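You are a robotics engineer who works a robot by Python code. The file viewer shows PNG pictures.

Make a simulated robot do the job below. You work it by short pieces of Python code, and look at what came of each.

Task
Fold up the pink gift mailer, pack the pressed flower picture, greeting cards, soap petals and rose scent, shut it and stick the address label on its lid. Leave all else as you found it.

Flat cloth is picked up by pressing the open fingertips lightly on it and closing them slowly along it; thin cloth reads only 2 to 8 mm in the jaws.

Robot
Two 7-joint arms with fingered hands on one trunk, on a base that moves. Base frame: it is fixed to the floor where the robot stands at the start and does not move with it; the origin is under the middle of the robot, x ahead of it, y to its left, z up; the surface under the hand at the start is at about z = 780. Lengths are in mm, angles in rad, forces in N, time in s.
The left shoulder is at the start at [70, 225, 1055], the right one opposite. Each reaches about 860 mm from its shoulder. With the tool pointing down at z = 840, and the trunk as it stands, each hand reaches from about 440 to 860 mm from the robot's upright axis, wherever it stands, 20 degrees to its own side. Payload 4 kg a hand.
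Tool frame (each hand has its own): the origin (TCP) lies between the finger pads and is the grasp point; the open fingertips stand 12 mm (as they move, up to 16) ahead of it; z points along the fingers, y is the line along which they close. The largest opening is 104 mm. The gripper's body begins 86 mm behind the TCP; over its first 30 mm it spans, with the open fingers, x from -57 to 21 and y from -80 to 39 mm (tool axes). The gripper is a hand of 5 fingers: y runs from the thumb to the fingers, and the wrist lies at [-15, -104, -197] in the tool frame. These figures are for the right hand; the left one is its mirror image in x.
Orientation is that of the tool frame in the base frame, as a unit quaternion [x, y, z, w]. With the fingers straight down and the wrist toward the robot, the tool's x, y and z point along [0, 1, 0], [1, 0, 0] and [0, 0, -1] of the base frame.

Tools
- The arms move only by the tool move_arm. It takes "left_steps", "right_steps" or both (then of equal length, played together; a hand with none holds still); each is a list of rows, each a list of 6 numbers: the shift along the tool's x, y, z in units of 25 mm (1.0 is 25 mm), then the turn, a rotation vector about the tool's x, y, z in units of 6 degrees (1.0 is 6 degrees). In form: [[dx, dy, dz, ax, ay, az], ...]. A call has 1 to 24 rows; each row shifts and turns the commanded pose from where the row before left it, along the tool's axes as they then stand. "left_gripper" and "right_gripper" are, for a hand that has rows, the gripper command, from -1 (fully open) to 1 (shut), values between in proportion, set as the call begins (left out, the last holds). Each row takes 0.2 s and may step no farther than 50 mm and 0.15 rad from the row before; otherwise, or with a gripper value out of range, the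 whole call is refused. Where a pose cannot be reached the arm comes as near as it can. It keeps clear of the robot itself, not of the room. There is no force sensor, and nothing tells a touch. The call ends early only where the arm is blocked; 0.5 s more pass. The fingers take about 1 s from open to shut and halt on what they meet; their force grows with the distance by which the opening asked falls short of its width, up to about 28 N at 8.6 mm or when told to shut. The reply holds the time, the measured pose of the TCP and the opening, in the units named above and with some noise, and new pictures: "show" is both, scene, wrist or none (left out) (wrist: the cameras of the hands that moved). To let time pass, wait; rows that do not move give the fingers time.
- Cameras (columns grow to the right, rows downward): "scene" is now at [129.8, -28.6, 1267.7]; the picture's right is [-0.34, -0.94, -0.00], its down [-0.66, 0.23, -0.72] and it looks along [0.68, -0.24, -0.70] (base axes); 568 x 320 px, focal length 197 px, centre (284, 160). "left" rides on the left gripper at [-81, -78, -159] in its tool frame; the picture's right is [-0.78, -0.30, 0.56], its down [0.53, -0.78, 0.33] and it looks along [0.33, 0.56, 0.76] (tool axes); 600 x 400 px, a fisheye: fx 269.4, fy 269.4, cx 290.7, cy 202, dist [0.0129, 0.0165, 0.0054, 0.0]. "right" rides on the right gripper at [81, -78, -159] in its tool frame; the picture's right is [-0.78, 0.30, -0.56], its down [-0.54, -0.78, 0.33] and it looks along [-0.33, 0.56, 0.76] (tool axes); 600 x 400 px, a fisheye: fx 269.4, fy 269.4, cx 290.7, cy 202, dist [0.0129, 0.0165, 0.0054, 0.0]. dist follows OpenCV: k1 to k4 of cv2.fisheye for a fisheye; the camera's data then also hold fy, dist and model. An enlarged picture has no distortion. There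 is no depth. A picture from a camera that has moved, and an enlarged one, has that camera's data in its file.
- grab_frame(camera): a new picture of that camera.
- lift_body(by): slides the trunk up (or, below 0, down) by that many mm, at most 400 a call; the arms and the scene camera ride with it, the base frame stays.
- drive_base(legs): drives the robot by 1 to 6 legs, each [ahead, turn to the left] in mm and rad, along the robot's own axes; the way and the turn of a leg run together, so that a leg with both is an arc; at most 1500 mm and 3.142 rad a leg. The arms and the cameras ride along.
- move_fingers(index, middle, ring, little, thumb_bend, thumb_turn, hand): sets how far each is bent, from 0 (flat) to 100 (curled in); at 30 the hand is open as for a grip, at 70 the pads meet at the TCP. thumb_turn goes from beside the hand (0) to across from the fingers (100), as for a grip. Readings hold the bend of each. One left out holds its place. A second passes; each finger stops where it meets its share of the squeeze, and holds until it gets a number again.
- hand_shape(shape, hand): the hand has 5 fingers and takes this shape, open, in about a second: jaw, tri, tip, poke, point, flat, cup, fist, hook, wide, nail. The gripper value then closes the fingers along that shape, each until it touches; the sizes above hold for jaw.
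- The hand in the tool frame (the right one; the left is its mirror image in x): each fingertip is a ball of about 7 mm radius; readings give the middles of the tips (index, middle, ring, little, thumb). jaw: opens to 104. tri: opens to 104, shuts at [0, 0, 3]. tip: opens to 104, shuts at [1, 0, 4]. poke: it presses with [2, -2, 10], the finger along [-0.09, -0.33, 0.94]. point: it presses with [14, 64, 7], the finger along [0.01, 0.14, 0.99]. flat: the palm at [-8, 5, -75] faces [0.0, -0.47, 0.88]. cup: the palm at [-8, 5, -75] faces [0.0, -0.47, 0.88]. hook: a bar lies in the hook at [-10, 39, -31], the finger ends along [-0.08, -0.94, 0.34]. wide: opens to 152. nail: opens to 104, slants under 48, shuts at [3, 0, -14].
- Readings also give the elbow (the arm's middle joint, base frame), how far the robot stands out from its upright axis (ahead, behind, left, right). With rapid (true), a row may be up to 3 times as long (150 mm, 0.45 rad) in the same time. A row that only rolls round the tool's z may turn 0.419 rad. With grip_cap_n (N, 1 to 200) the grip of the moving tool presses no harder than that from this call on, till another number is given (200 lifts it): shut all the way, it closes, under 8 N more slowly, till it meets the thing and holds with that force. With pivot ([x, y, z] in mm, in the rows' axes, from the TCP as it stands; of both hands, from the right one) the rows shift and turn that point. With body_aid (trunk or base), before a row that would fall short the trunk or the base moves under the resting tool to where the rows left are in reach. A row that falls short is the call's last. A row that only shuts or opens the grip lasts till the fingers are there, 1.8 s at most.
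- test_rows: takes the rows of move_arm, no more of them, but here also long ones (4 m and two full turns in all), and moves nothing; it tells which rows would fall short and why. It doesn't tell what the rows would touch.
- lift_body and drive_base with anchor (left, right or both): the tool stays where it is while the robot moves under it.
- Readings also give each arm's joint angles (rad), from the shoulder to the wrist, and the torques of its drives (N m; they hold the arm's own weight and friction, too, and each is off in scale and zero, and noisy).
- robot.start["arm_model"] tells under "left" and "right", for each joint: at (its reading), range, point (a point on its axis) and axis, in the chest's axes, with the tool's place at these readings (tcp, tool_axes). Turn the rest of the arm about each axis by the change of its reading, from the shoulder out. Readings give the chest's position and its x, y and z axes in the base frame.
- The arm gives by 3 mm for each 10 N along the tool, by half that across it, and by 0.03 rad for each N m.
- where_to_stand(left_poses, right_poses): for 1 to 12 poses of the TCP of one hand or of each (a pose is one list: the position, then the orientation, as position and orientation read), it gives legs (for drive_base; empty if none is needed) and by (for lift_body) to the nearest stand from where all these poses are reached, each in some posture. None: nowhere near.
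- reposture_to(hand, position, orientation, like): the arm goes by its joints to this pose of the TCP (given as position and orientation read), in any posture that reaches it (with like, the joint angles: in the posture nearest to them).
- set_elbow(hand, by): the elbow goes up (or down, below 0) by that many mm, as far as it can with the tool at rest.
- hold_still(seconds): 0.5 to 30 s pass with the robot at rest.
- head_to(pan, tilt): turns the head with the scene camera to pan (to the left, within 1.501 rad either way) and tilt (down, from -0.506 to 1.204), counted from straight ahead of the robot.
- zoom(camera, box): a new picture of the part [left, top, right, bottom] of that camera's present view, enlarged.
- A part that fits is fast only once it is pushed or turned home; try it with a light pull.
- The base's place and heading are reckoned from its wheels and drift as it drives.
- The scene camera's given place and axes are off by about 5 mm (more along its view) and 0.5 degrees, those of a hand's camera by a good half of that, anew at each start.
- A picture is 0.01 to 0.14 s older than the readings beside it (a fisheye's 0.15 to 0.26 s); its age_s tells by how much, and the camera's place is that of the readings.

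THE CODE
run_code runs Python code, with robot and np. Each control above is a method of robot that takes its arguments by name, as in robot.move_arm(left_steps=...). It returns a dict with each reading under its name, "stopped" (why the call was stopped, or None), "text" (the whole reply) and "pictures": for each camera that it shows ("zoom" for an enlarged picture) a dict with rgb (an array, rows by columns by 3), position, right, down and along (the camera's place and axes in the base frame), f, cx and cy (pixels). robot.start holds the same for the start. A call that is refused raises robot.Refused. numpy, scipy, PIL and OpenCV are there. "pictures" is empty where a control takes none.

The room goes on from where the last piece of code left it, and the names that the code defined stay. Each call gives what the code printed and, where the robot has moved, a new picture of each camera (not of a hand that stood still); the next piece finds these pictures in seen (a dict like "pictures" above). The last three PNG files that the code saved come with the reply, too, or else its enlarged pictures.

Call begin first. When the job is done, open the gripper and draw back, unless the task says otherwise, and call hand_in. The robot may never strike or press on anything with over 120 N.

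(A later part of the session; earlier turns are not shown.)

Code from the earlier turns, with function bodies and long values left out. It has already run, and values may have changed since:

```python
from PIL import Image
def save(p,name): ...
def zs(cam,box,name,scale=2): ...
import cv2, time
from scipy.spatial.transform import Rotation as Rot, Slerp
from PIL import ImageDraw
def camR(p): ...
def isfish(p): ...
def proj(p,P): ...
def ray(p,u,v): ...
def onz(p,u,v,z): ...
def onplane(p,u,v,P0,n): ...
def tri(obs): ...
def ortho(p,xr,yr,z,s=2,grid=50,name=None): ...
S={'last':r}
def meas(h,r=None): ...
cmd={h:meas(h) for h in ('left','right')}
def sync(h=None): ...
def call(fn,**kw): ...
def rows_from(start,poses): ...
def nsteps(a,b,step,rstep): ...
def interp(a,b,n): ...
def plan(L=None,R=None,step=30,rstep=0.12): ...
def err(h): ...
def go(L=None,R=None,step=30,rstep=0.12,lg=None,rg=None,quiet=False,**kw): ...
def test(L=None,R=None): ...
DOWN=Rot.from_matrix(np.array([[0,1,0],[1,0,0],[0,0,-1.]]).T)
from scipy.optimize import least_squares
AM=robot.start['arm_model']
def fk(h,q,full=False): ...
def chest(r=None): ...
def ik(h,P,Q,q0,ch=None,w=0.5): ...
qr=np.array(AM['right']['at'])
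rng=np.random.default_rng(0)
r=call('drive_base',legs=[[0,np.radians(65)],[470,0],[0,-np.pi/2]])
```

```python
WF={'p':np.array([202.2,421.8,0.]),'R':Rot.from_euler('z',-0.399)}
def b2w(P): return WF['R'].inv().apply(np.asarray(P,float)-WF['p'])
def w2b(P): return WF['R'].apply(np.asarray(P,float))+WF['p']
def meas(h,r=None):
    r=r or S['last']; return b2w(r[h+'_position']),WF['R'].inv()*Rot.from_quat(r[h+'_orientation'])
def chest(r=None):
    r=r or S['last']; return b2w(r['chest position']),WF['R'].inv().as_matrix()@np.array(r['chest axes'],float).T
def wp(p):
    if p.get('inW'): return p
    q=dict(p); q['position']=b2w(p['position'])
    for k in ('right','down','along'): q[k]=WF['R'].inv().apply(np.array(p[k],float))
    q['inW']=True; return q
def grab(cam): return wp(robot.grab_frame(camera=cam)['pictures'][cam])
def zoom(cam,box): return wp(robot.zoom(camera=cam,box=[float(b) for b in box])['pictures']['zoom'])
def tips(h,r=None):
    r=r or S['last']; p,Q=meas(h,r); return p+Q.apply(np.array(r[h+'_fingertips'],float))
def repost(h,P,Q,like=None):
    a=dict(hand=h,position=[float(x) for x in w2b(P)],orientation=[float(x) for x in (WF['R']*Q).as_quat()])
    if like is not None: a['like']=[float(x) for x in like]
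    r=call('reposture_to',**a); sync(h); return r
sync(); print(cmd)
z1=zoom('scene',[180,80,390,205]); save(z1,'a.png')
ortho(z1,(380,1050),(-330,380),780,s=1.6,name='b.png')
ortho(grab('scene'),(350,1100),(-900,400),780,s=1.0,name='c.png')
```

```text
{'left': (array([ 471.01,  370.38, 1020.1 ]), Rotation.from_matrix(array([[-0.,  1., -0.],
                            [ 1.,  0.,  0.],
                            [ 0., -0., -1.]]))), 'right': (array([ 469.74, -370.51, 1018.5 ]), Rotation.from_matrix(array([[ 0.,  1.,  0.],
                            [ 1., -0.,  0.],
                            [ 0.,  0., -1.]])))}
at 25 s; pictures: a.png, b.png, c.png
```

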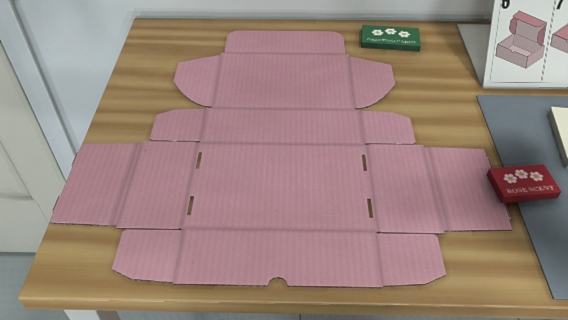

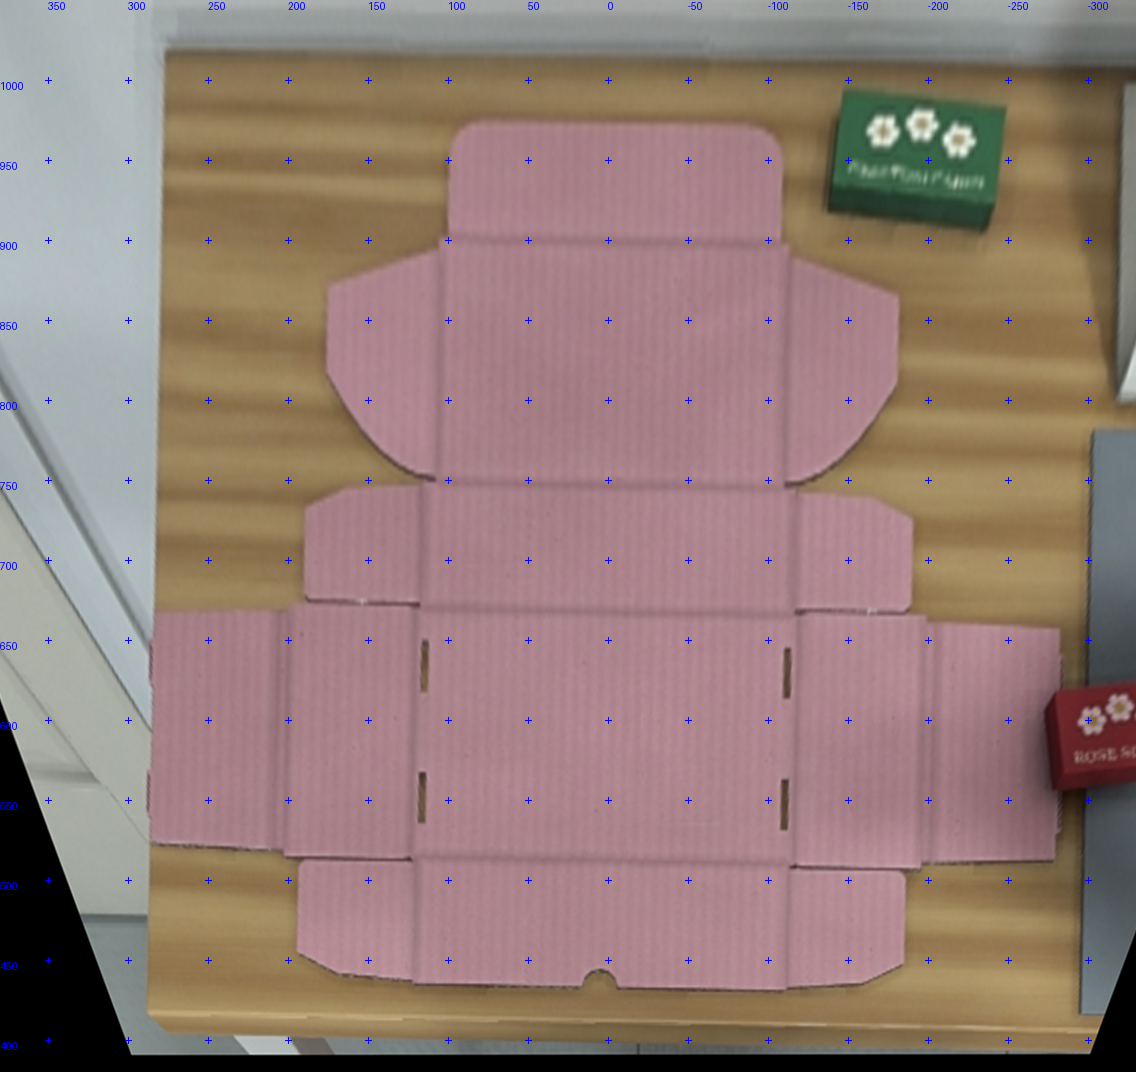

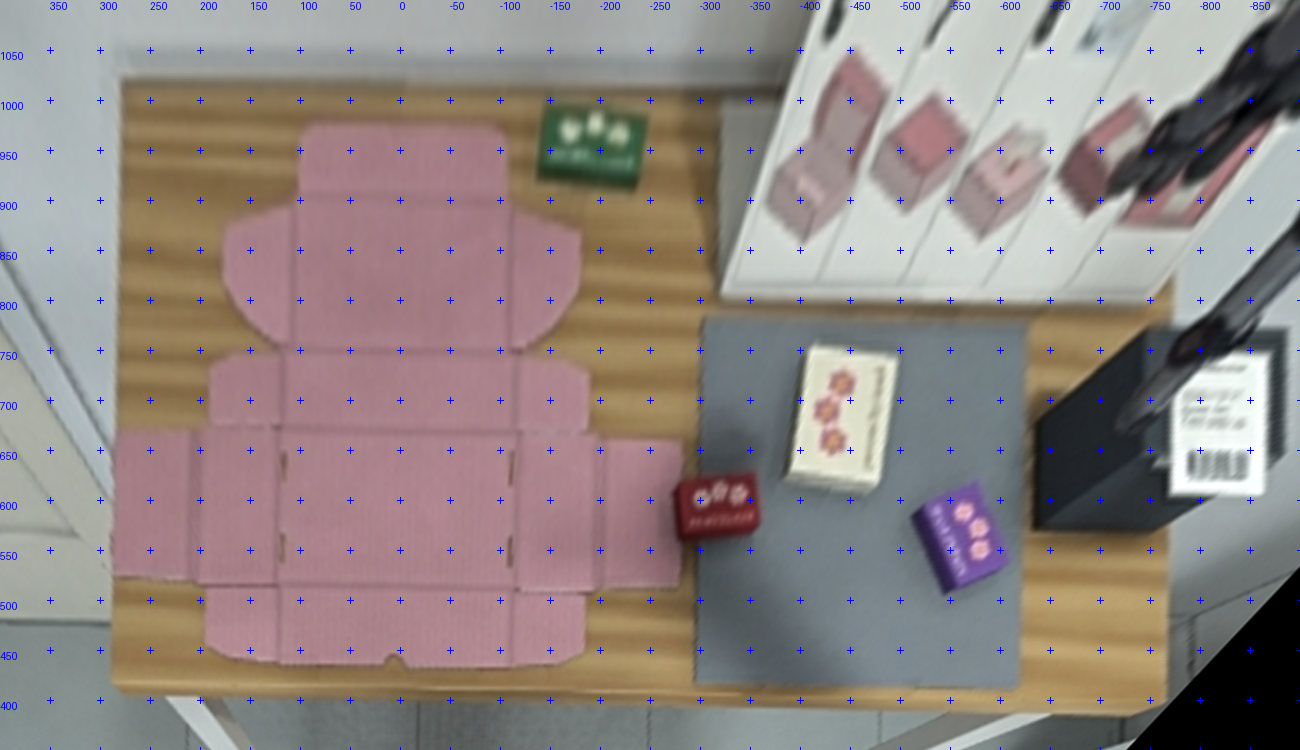

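```python
WF['R']=Rot.from_euler('z',-0.399-np.radians(1.2)); sync()
def Rz(d): return Rot.from_euler('z',d,degrees=True)
def Ry(d): return Rot.from_euler('y',d,degrees=True)
def Rx(d): return Rot.from_euler('x',d,degrees=True)
def ori(yaw=0,pitch=0,roll=0):
    # pitch>0: fingers lean forward (away from the wrist); yaw about world z; roll about the heading
    return Rz(yaw)*Rx(roll)*Ry(-pitch)*DOWN
slots0=np.array([Rz(1.2).apply(v) for v in [[634,114.5,782],[551.5,116.5,782],[629.5,-112,782],[547,-110.5,782]]])
print(slots0)
def zoom_at(cam,P,half=30,full=None):
    full=full or grab(cam); u,v=proj(full,P); H,Wd=full['rgb'].shape[:2]
    hh=half*H/Wd
    if not(hh<v<H-hh and half<u<Wd-half): return None
    return zoom(cam,[u-half,v-hh,u+half,v+hh])
def slot_obs(cam,tag):
    full=grab(cam); out=[]
    for i,P in enumerate(slots0):
        z=zoom_at(cam,P,50 if cam!='scene' else 47,full)
        if z is None: continue
        I=np.array(ortho(z,(P[0]-30,P[0]+30),(P[1]-20,P[1]+20),P[2],s=4,grid=0)).astype(float)
        out.append(dict(cam=cam,i=i,z=z,full={k:v for k,v in full.items() if k!='rgb'},I=I,tag=tag))
    return out
OBS=slot_obs('scene','s0')
for k,(pl,yl,pt) in enumerate([([520,230,930],0,0),([560,200,900],-30,10),([620,200,940],-60,20),([480,170,940],10,25)]):
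    go(L=(pl,ori(yl,pt)),R=([pl[0],-pl[1],pl[2]],ori(-yl,pt)))
    call('hold_still',seconds=0.5)
    OBS+=slot_obs('left','l%d'%k)+slot_obs('right','r%d'%k)
def montage(ims,cols,name):
    h=max(i.shape[0] for i in ims);w=max(i.shape[1] for i in ims); rows=-(-len(ims)//cols)
    M=np.zeros((rows*h,cols*w,3),np.uint8)
    for k,i in enumerate(ims): M[k//cols*h:k//cols*h+i.shape[0],k%cols*w:k%cols*w+i.shape[1]]=i
    Image.fromarray(M).save(name)
montage([o['I'].astype(np.uint8) for o in OBS],9,'a.png'); print([(o['tag'],o['i']) for o in OBS])
```

```text
[[631.46 127.75 782.  ]
 [548.94 128.02 782.  ]
 [631.71 -98.79 782.  ]
 [549.19 -99.02 782.  ]]
left at [520.4  230.61 929.6 ] err [ 0.4   0.61 -0.4 ] [0.12 0.19 0.39] open 103.9
right at [ 520.04 -228.97  930.3 ] err [0.04 1.03 0.3 ] [-0.23  0.28  0.08] open 103.9
left at [559.79 200.01 901.  ] err [-0.21  0.01  1.  ] [ 0.17 -0.02 -0.04] open 103.9
right at [ 560.24 -200.29  899.8 ] err [ 0.24 -0.29 -0.2 ] [-0.22 -0.02  0.15] open 103.9
left at [577.76 200.48 914.4 ] err [-42.24   0.48 -25.6 ] [ 4.84  5.09 20.69] open 103.9
right at [ 574.58 -199.8   911.1 ] err [-45.42   0.2  -28.9 ] [ -5.42   5.28 -21.86] open 103.9
STOPPED move_arm stopped in row 11 (left hand): the arm was blocked (arm near the other arm); the commanded pose is now the measured one
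time: 33.7
left_position: [687.3, 347.9, 917.9]
left_orientation: [0.715, 0.673, 0.161, 0.094]
left_opening: 103.9
left_shape: jaw
left_bend: [30.0, 30.0, 30.0, 30.0, 30.0, 97.0]
left_fingertips: [[-6.4, 57.4, 3.9], [11.2, 59.3, 3.7], [28.3, 60.2, 0.6], [43.2, 57.4, -19.2], [-0.1, -59.0, 1.1]]
left_joint angles: [1.805, 0.49, -1.74, 2.302, -2.292, 1.986, -1.166]
left_joint torques: [11.6, -1.17, 3.56, -1.36, -1.08, 0.4, 0.01]
left_elbow: [678.4, 616.0, 1118.5]
right_position: [578.5, 110.2, 915.6]
right_orientation: [0.911, 0.368, 0.011, 0.186]
right_opening: 103.9
right_shape: jaw
right_bend:
left err [ -6.92 -39.7  -22.1 ] [ 4.56  5.77 11.89]
right err [ -9.35  38.9  -24.4 ] [ -5.14   6.29 -13.4 ]
Traceback (most recent call last):
  File "code10", line 26, in <module>
    go(L=(pl,ori(yl,pt)),R=([pl[0],-pl[1],pl[2]],ori(-yl,pt)))
    ~~^^^^^^^^^^^^^^^^^^^^^^^^^^^^^^^^^^^^^^^^^^^^^^^^^^^^^^^^
  File "code6", line 49, in go
    raise RuntimeError('stopped')
RuntimeError: stopped
at 34 s; pictures: scene, right, left, 060_zoom.png, 061_zoom.png, 062_zoom.png
```

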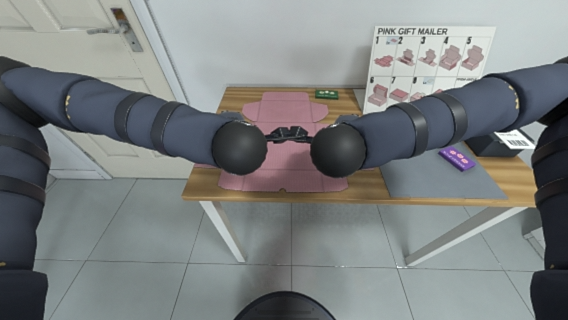

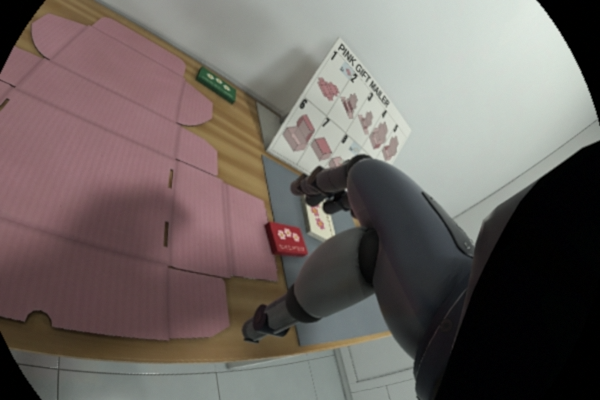

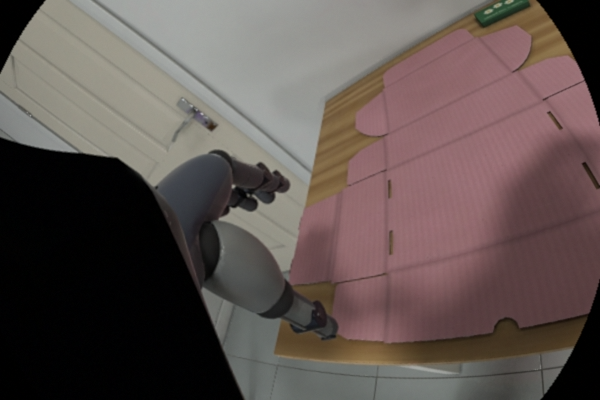

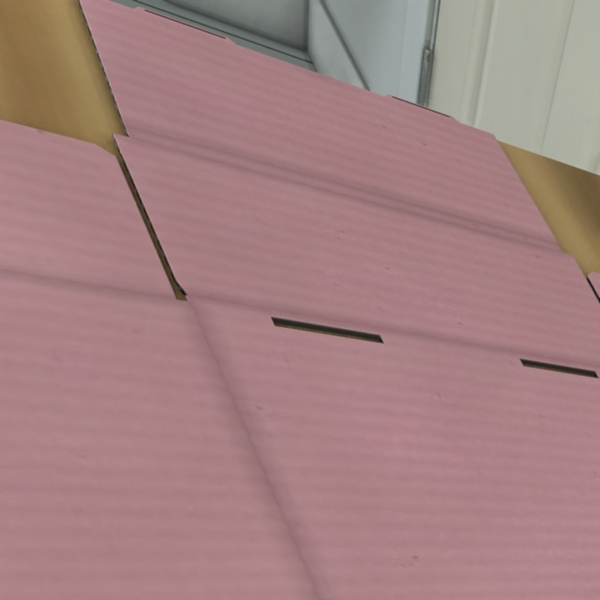

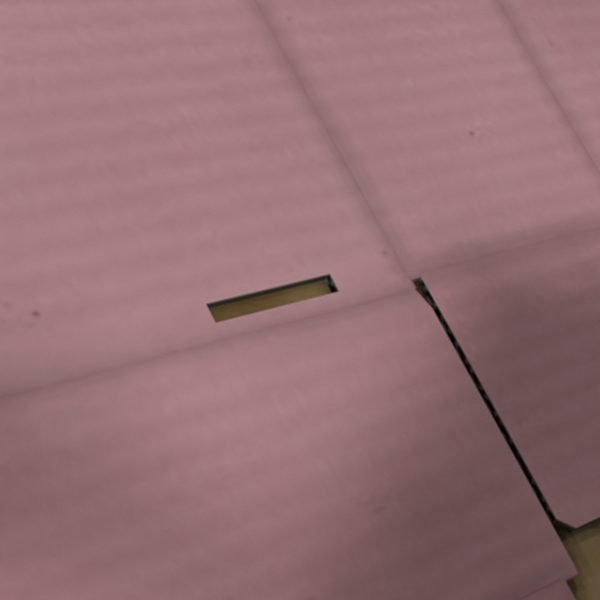

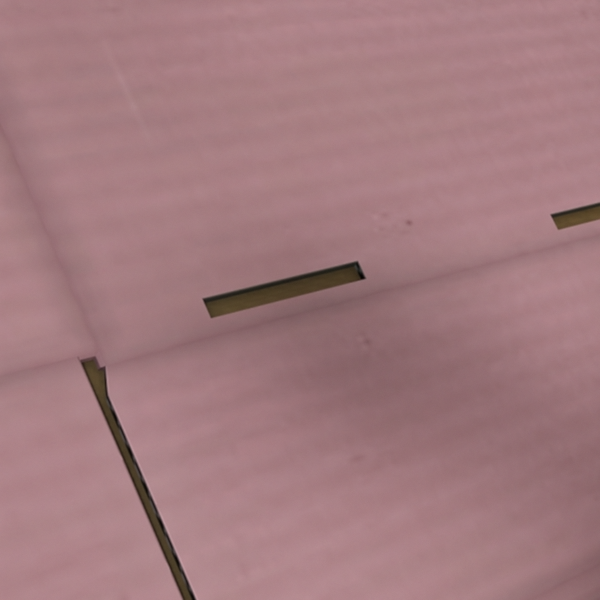

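```python
print(S['last']['text'][-900:]); print(S['last'].keys())
sync(); print(cmd['left'][0],cmd['right'][0])
def go(L=None,R=None,step=30,rstep=0.12,lg=None,rg=None,quiet=False,check=True,**kw):
    P=plan(L,R,step,rstep); n=len(next(iter(P.values())))
    for i in range(0,n,24):
        a={}
        for k in P: a[k+'_steps']=rows_from(cmd[k],P[k][i:i+24])
        if check:
            t=robot.test_rows(**a)['text']
            if not t.startswith('every row is in reach'):
                print('chunk',i,'of',n,t[:900]); raise RuntimeError('out of reach')
        a.update(kw)
        if lg is not None and 'left' in P: a['left_gripper']=lg
        if rg is not None and 'right' in P: a['right_gripper']=rg
        r=call('move_arm',**a)
        for k in P: cmd[k]=P[k][i:i+24][-1]
        head=r['text'].split('time:')[0].strip()
        if head: print('NOTE:',head[:500])
        if r.get('stopped') or 'short' in head:
            for k in P: print(k,'err',*err(k)); sync(k)
            raise RuntimeError('stopped')
    if not quiet:
        for k in P: print(k,'at',meas(k)[0],'err',*err(k),'open',r[k+'_opening'])
    return r
pl,Ql=cmd['left']; pr,Qr=cmd['right']
go(L=[(pl+[10,60,10],Ql),([520,260,940],ori(0,0))],R=[(pr+[10,-60,10],Qr),([520,-260,940],ori(0,0))])
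print(S['last']['left_joint angles'],S['last']['right_joint angles'])
def montage(ims,cols,name):
    h=max(i.shape[0] for i in ims);w=max(i.shape[1] for i in ims); rows=-(-len(ims)//cols)
    M=np.zeros((rows*h,cols*w,3),np.uint8)
    for k,i in enumerate(ims): M[k//cols*h:k//cols*h+i.shape[0],k%cols*w:k%cols*w+i.shape[1]]=i
    Image.fromarray(M).save(name)
montage([o['I'].astype(np.uint8) for o in OBS],9,'a.png'); print([(o['tag'],o['i']) for o in OBS])
```

```text
ight_shape: jaw
right_bend: [30.0, 30.0, 30.0, 30.0, 30.0, 97.0]
right_fingertips: [[6.2, 58.6, 3.4], [-10.7, 59.7, 4.0], [-28.1, 59.1, 0.0], [-43.3, 57.0, -19.1], [0.0, -59.1, 2.7]]
right_joint angles: [1.838, 0.515, -1.782, 2.328, -2.244, 2.005, -1.103]
right_joint torques: [10.52, -0.13, 7.94, -0.55, -0.71, 0.57, -0.01]
right_elbow: [387.0, -58.4, 1128.5]
left joints allow a turn about the tool's z of: [1.396, -4.538]
right joints allow a turn about the tool's z of: [4.538, -1.396]
trunk travel left (down, up): [-548.0, 392.0]
robot x, y, heading: [202.3, 421.7, -0.399]
stands out: [542.0, 270.0, 428.0, 438.0]
chest position: [202.4, 421.5, 1053.6]
chest axes: [[0.9215, -0.3884, -0.0008], [0.3884, 0.9215, 0.0002], [0.0007, -0.0005, 1.0]]
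head pan, tilt: [0.002, 0.85]
stopped in row 11 (left hand): the arm was blocked (arm near the other arm); the commanded pose is now the measured one
dict_keys(['stopped', 'text', 'time', 'left_position', 'left_orientation', 'left_opening', 'left_shape', 'left_bend', 'left_fingertips', 'left_joint angles', 'left_joint torques', 'left_elbow', 'right_position', 'right_orientation', 'right_opening', 'right_shape', 'right_bend', 'right_fingertips', 'right_joint angles', 'right_joint torques', 'right_elbow', "left joints allow a turn about the tool's z of", "right joints allow a turn about the tool's z of", 'trunk travel left (down, up)', 'robot x, y, heading', 'stands out', 'chest position', 'chest axes', 'head pan, tilt', 'stopped in row 11 (left hand)', 'pictures'])
[473.08 130.3  917.9 ] [ 470.65 -131.1   915.6 ]
left at [520.21 260.2  941.1 ] err [0.21 0.2  1.1 ] [-0.13  0.22  0.23] open 103.9
right at [ 519.1  -258.52  938.3 ] err [-0.9   1.48 -1.7 ] [0.12 0.19 0.3 ] open 103.9
[1.969, 1.087, -1.761, 2.061, -1.866, 1.262, -2.126] [2.025, 1.154, -1.82, 2.101, -1.868, 1.26, -2.124]
[('s0', 0), ('s0', 1), ('s0', 2), ('s0', 3), ('l0', 0), ('l0', 1), ('l0', 2), ('r0', 0), ('r0', 2), ('r0', 3), ('l1', 0), ('l1', 1), ('l1', 2), ('l1', 3), ('r1', 0), ('r1', 1), ('r1', 2), ('r1', 3), ('l2', 0), ('l2', 1), ('l2', 2), ('l2', 3), ('r2', 0), ('r2', 1), ('r2', 2), ('r2', 3)]
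at 36 s; pictures: scene, right, left, a.png
```

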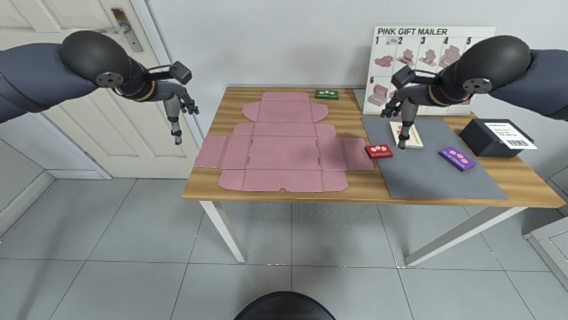

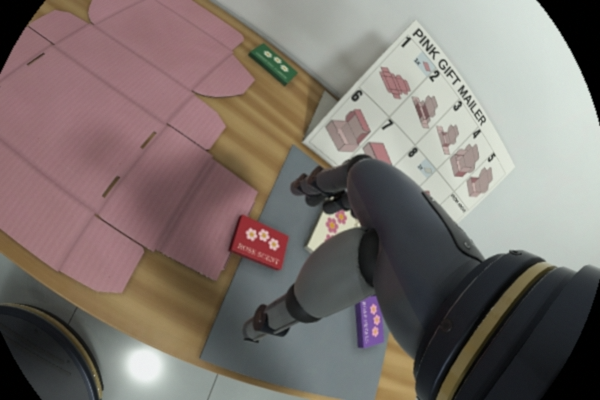

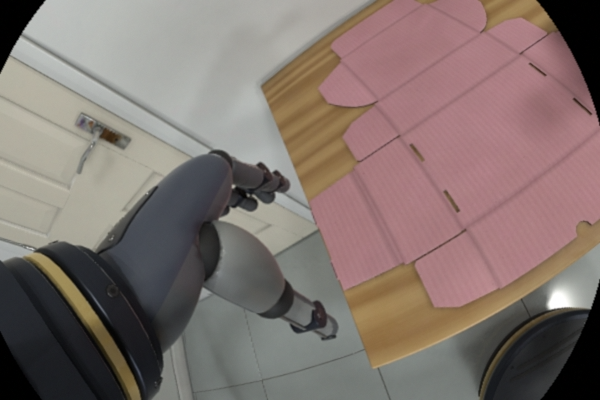

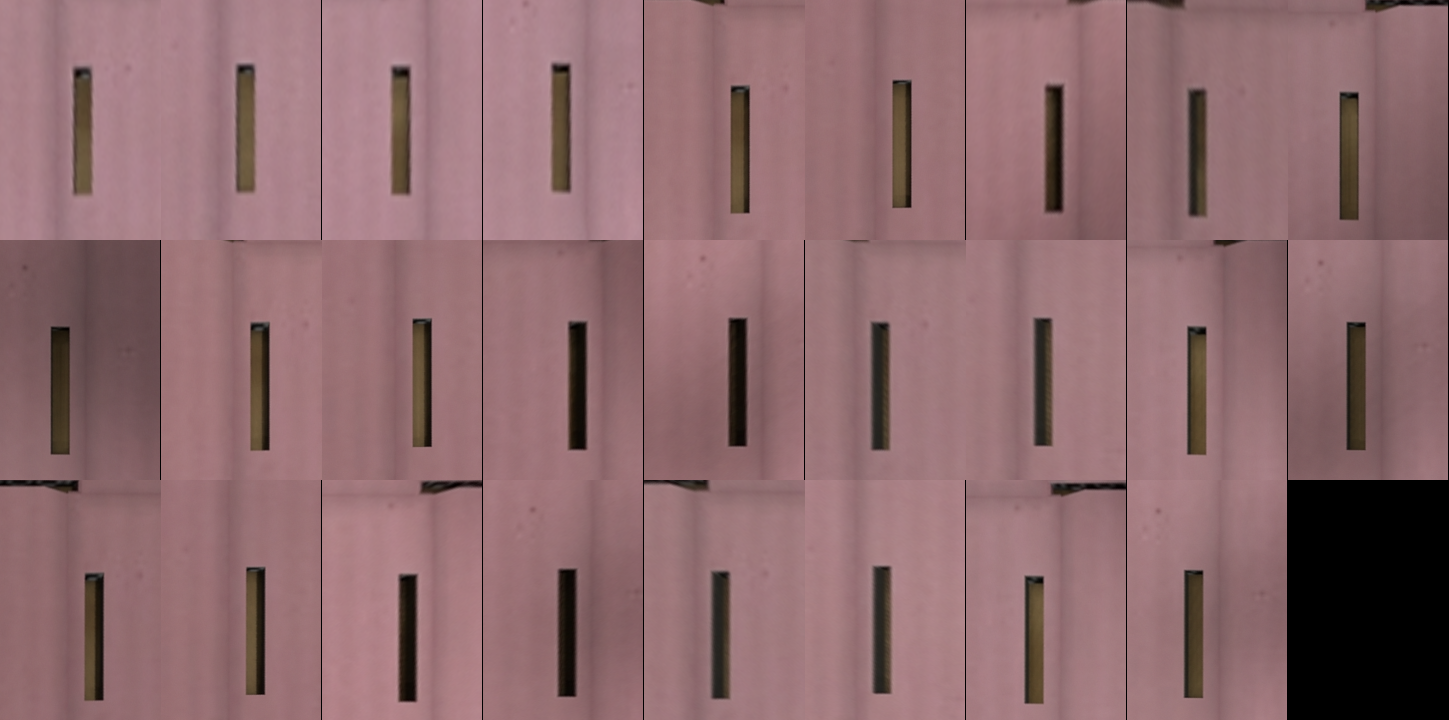

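```python
STD=set(robot.start.keys())|{'stopped','text'}
def extra(r): return {k:v for k,v in r.items() if k not in STD and 'joints allow' not in k}
def go(L=None,R=None,step=30,rstep=0.12,lg=None,rg=None,quiet=False,check=True,**kw):
    P=plan(L,R,step,rstep); n=len(next(iter(P.values())))
    for i in range(0,n,24):
        a={}
        for k in P: a[k+'_steps']=rows_from(cmd[k],P[k][i:i+24])
        if check:
            t=robot.test_rows(**a)['text']
            if not t.startswith('every row is in reach'):
                print('chunk',i,'of',n,t[:900]); raise RuntimeError('out of reach')
        a.update(kw)
        if lg is not None and 'left' in P: a['left_gripper']=lg
        if rg is not None and 'right' in P: a['right_gripper']=rg
        r=call('move_arm',**a)
        for k in P: cmd[k]=P[k][i:i+24][-1]
        tail=r['text'].split('head pan, tilt:')[-1].split('\n',1)[1:]
        tail=tail[0].strip() if tail else ''
        if tail: print('NOTE:',tail[:600])
        if r.get('stopped') or 'short' in tail:
            for k in P: print(k,'err',*err(k)); sync(k)
            raise RuntimeError('stopped')
    if not quiet:
        for k in P: print(k,'at',meas(k)[0],'err',*err(k),'open',r[k+'_opening'])
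    return r
PARK={'left':([470,340,980],ori()),'right':([470,-340,980],ori())}
for h,s in (('left',1),('right',-1)):
    K='L' if s==1 else 'R'; O='R' if s==1 else 'L'
    go(**{O:PARK['right' if s==1 else 'left']})
    for k,(pl,yl,pt,rl) in enumerate([([620,170,850],0,0,0),([640,120,950],25,0,0),([650,60,900],-45,-10,0),([680,150,1000],0,15,-15)]):
        try:
            go(**{K:([pl[0],s*pl[1],pl[2]],ori(s*yl,pt,s*rl))})
        except RuntimeError as e: print(e); continue
        call('hold_still',seconds=0.5)
        OBS+=slot_obs(h,h[0]+'b%d'%k)
    go(**{K:PARK[h]})
for k,(pan,tilt) in enumerate([(0.4,0.9),(-0.4,0.6),(0,1.1),(0,0.85)]):
    call('head_to',pan=pan,tilt=tilt); call('hold_still',seconds=0.5); OBS+=slot_obs('scene','s%d'%(k+1))
montage([o['I'].astype(np.uint8)[::2,::2] for o in OBS],18,'a.png'); print([(o['tag'],o['i']) for o in OBS])
```

```text
right at [ 469.2  -335.12  978.5 ] err [-0.8   4.88 -1.5 ] [ 0.13 -0.22  0.08] open 103.9
left at [618.37 171.84 849.3 ] err [-1.63  1.84 -0.7 ] [0.03 0.25 0.39] open 103.9
left at [640.25 121.6  949.3 ] err [ 0.25  1.6  -0.7 ] [ 0.11 -0.04  0.28] open 103.9
chunk 0 of 11 left hand would fall short: row 11 (row 11: joint 7 at its end (1 is at the shoulder); short by 6.0 mm and 0.087 rad; another posture of the arm reaches the last pose; with body_aid the robot looks for a place from which the rows are in reach)
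left fingertips at the last pose, as now bent (base frame): [[835.0, 158.0, 888.0], [851.0, 164.0, 886.0], [867.0, 168.0, 890.0], [882.0, 173.0, 909.0], [799.0, 268.0, 909.0]]
out of reach
left at [ 677.69  151.57 1000.7 ] err [-2.31  1.57  0.7 ] [-0.04  0.18  0.17] open 103.9
left at [466.86 341.19 980.3 ] err [-3.14  1.19  0.3 ] [-0.06 -0.51 -0.02] open 103.9
left at [465.53 339.5  981.2 ] err [-4.47 -0.5   1.2 ] [ 0.07 -0.32 -0.02] open 103.9
right at [ 619.58 -167.88  850.6 ] err [-0.42  2.12  0.6 ] [-0.1   0.06  0.23] open 103.9
right at [ 639.76 -116.92  948.1 ] err [-0.24  3.08 -1.9 ] [-0.16  0.   -0.19] open 103.9
chunk 0 of 11 right hand would fall short: row 11 (row 11: joint 7 at its end (1 is at the shoulder); short by 4.0 mm and 0.07 rad; another posture of the arm reaches the last pose; with body_aid the robot looks for a place from which the rows are in reach)
right fingertips at the last pose, as now bent (base frame): [[821.0, 130.0, 887.0], [828.0, 114.0, 886.0], [835.0, 99.0, 890.0], [842.0, 85.0, 909.0], [716.0, 83.0, 909.0]]
out of reach
right at [ 678.5  -149.24 1000.7 ] err [-1.5   0.76  0.7 ] [-0.06 -0.1   0.07] open 103.9
right at [ 468.07 -339.46  981.  ] err [-1.93  0.54  1.  ] [ 0.29 -0.19  0.23] open 103.9
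[('s0', 0), ('s0', 1), ('s0', 2), ('s0', 3), ('l0', 0), ('l0', 1), ('l0', 2), ('r0', 0), ('r0', 2), ('r0', 3), ('l1', 0), ('l1', 1), ('l1', 2), ('l1', 3), ('r1', 0), ('r1', 1), ('r1', 2), ('r1', 3), ('l2', 0), ('l2', 1), ('l2', 2), ('l2', 3), ('r2', 0), ('r2', 1), ('r2', 2), ('r2', 3), ('lb0', 0), ('lb0', 1), ('lb1', 0), ('lb1', 1), ('lb3', 0), ('lb3', 2), ('rb0', 2), ('rb0', 3), ('rb1', 2), ('rb1', 3), ('rb3', 2), ('s1', 0), ('s1', 1), ('s1', 2), ('s1', 3), ('s2', 0), ('s2', 1), ('s2', 2), ('s2', 3), ('s3', 0), ('s3', 1), ('s3', 2), ('s3', 3), ('s4', 0), ('s4', 1), ('s4', 2), ('s4', 3)]
at 62 s; pictures: scene, right, left, a.png
```

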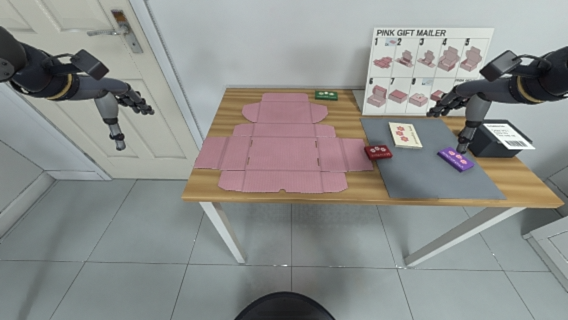

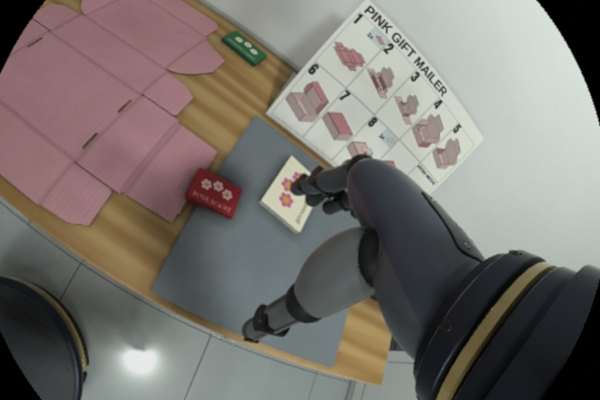

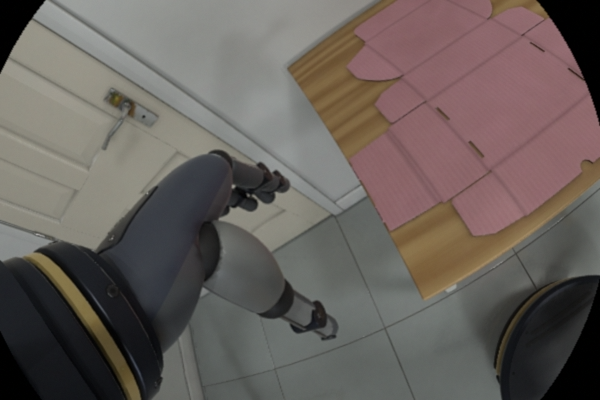

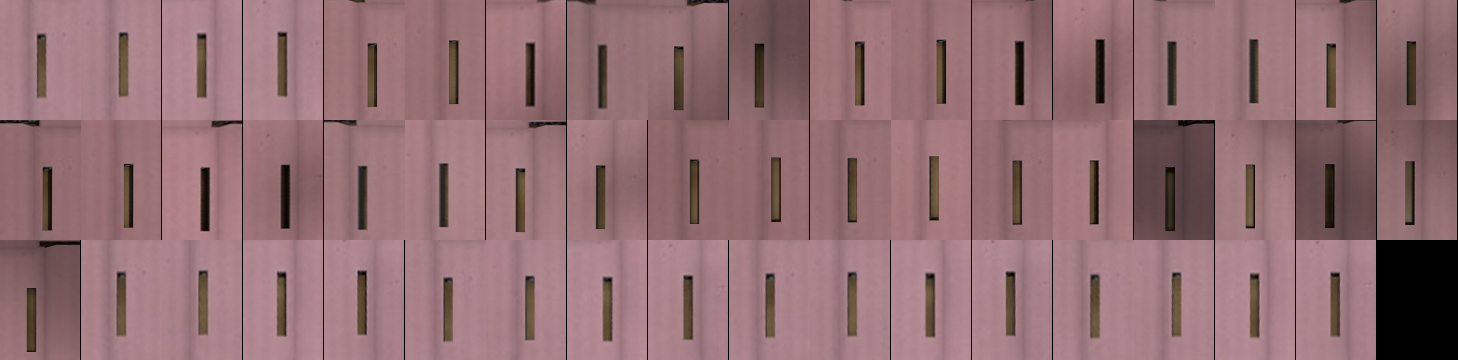

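```python
from scipy import ndimage as ndi
for o in OBS:
    I=o['I']; m=(I[...,2]+I[...,0])/2; bg=np.median(m); mask=(I[...,2]<0.6*np.median(I[...,2]))
    mask=ndi.binary_closing(mask,iterations=2); lab,n=ndi.label(mask); k=1+np.argmax([(lab==j+1).sum() for j in range(n)])
    yy,xx=np.nonzero(ndi.binary_fill_holes(lab==k)); v=(np.percentile(yy,2)+np.percentile(yy,98))/2; u=xx.mean()
    P=slots0[o['i']]; X=np.array([P[0]+30-v/4,P[1]+20-u/4,P[2]]); o['X']=X
    d=X-o['z']['position']; o['d']=camR(o['full'])@(d/np.linalg.norm(d))
cams=['scene','left','right']
def res(x):
    pts=np.c_[x[:8].reshape(4,2),np.full(4,x[8])]; out=[]
    for o in OBS:
        c=x[9+6*cams.index(o['cam']):][:6]; Rm=camR(o['full'])
        pos=o['full']['position']+Rm.T@c[:3]; d=Rm.T@Rot.from_rotvec(np.radians(c[3:])).apply(o['d'])
        e=pts[o['i']]-pos; out+=list(e-d*(e@d))
    for j,k in enumerate(cams):
        c=x[9+6*j:][:6]; sp,sr=(5,0.5) if k=='scene' else (2.7,0.27)
        out+=list(c[:3]/sp*1.0)+list(c[3:]/sr*1.0)
    return np.array(out)
s=least_squares(res,np.r_[slots0[:,:2].ravel(),782,np.zeros(18)])
print(s.x[:9]); print(s.x[9:].reshape(3,6)); e=s.fun[:-18].reshape(-1,3); print(np.sqrt((e**2).sum(1)).round(1))
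J=s.jac; print(np.sqrt(np.diag(np.linalg.inv(J.T@J))))
```

```text
[623.3  127.56 542.31 127.41 623.4  -96.15 542.51 -96.26 783.16]
[[-0.72  1.08  0.73 -0.15 -0.07  0.07]
 [-1.68  2.38 -0.02 -0.13 -0.06 -0.11]
 [ 0.25 -0.75  0.09 -0.    0.14 -0.16]]
[0.2 0.2 0.1 0.1 1.2 1.1 0.6 0.7 1.5 1.4 0.8 0.9 1.4 1.4 1.5 1.4 1.2 0.9 1.2 1.  0.9 0.9 0.4 0.5 0.8 1.1 0.5 0.4 0.8 0.6 0.3 0.9 1.1 1.  0.9 1.  0.9 0.1 0.2
 0.1 0.1 0.2 0.2 0.3 0.3 0.1 0.1 0.3 0.1 0.1 0.2 0.1 0.2]
[0.63 0.64 0.64 0.65 0.61 0.63 0.62 0.64 1.18 2.38 2.52 0.98 0.21 0.2  0.07 1.21 1.2  1.24 0.16 0.18 0.12 1.18 1.19 1.3  0.16 0.19 0.12]
at 62 s; pictures: none, as the robot has not moved
```

```python
CAL={k:s.x[9+6*j:][:6].copy() for j,k in enumerate(cams)}
def corr(p,full,cam):
    c=CAL[cam]; Rm=camR(full); Rw=Rm.T@Rot.from_rotvec(np.radians(c[3:])).as_matrix()@Rm
    q=dict(p); q['position']=p['position']+Rm.T@c[:3]
    for k in ('right','down','along'): q[k]=Rw@p[k]
    return q
def grab(cam):
    f=wp(robot.grab_frame(camera=cam)['pictures'][cam]); return corr(f,f,cam)
def zoom(cam,box):
    z=wp(robot.zoom(camera=cam,box=[float(b) for b in box])['pictures']['zoom'])
    f=z if cam=='scene' else wp(robot.grab_frame(camera=cam)['pictures'][cam])
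    return corr(z,f,cam)
def mosaic(xr,yr,z,s=2,name='a.png',half=70,grid=50):
    full=grab('scene'); xs=np.arange(xr[1],xr[0],-1/s); ys=np.arange(yr[1],yr[0],-1/s)
    X,Y=np.meshgrid(xs,ys,indexing='ij'); P=np.stack([X,Y,np.full_like(X,z)],-1); uv=proj(full,P)
    u0,v0=np.maximum(uv.reshape(-1,2).min(0),0); u1,v1=np.minimum(uv.reshape(-1,2).max(0),[568,320])
    out=np.zeros(X.shape+(3,),np.uint8); hw,hh=half,half*320/568
    for u in np.arange(u0,u1,2*hw-4):
        for v in np.arange(v0,v1,2*hh-4):
            uu=min(u,568-2*hw); vv=min(v,320-2*hh)
            zz=zoom('scene',[uu,vv,uu+2*hw,vv+2*hh]); q=proj(zz,P).astype(np.float32)
            im=cv2.remap(zz['rgb'],q[...,0],q[...,1],cv2.INTER_CUBIC); m=(q[...,0]>1)&(q[...,0]<566)&(q[...,1]>1)&(q[...,1]<318); out[m]=im[m]
    I=Image.fromarray(out); d=ImageDraw.Draw(I)
    for x in range(int(np.ceil(xr[0]/grid))*grid,int(xr[1]),grid):
        d.text((0,(xr[1]-x)*s),str(x),fill=(0,0,255))
        for y in range(int(np.ceil(yr[0]/grid))*grid,int(yr[1]),grid):
            u=(yr[1]-y)*s;v=(xr[1]-x)*s; d.line([u-3,v,u+3,v],fill=(0,0,255)); d.line([u,v-3,u,v+3],fill=(0,0,255))
    for y in range(int(np.ceil(yr[0]/grid))*grid,int(yr[1]),grid): d.text(((yr[1]-y)*s,0),str(y),fill=(0,0,255))
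    I.save(name); return I
t0=time.time()
mosaic((380,1020),(-350,330),783,s=2,half=50); print(time.time()-t0)
z=zoom_at('right',[590,-280,785],40); save(z,'b.png')
z=zoom_at('left',[560,290,783],40); save(z,'c.png')
```

```text
15.749881267547607
at 62 s; pictures: a.png, b.png, c.png
```

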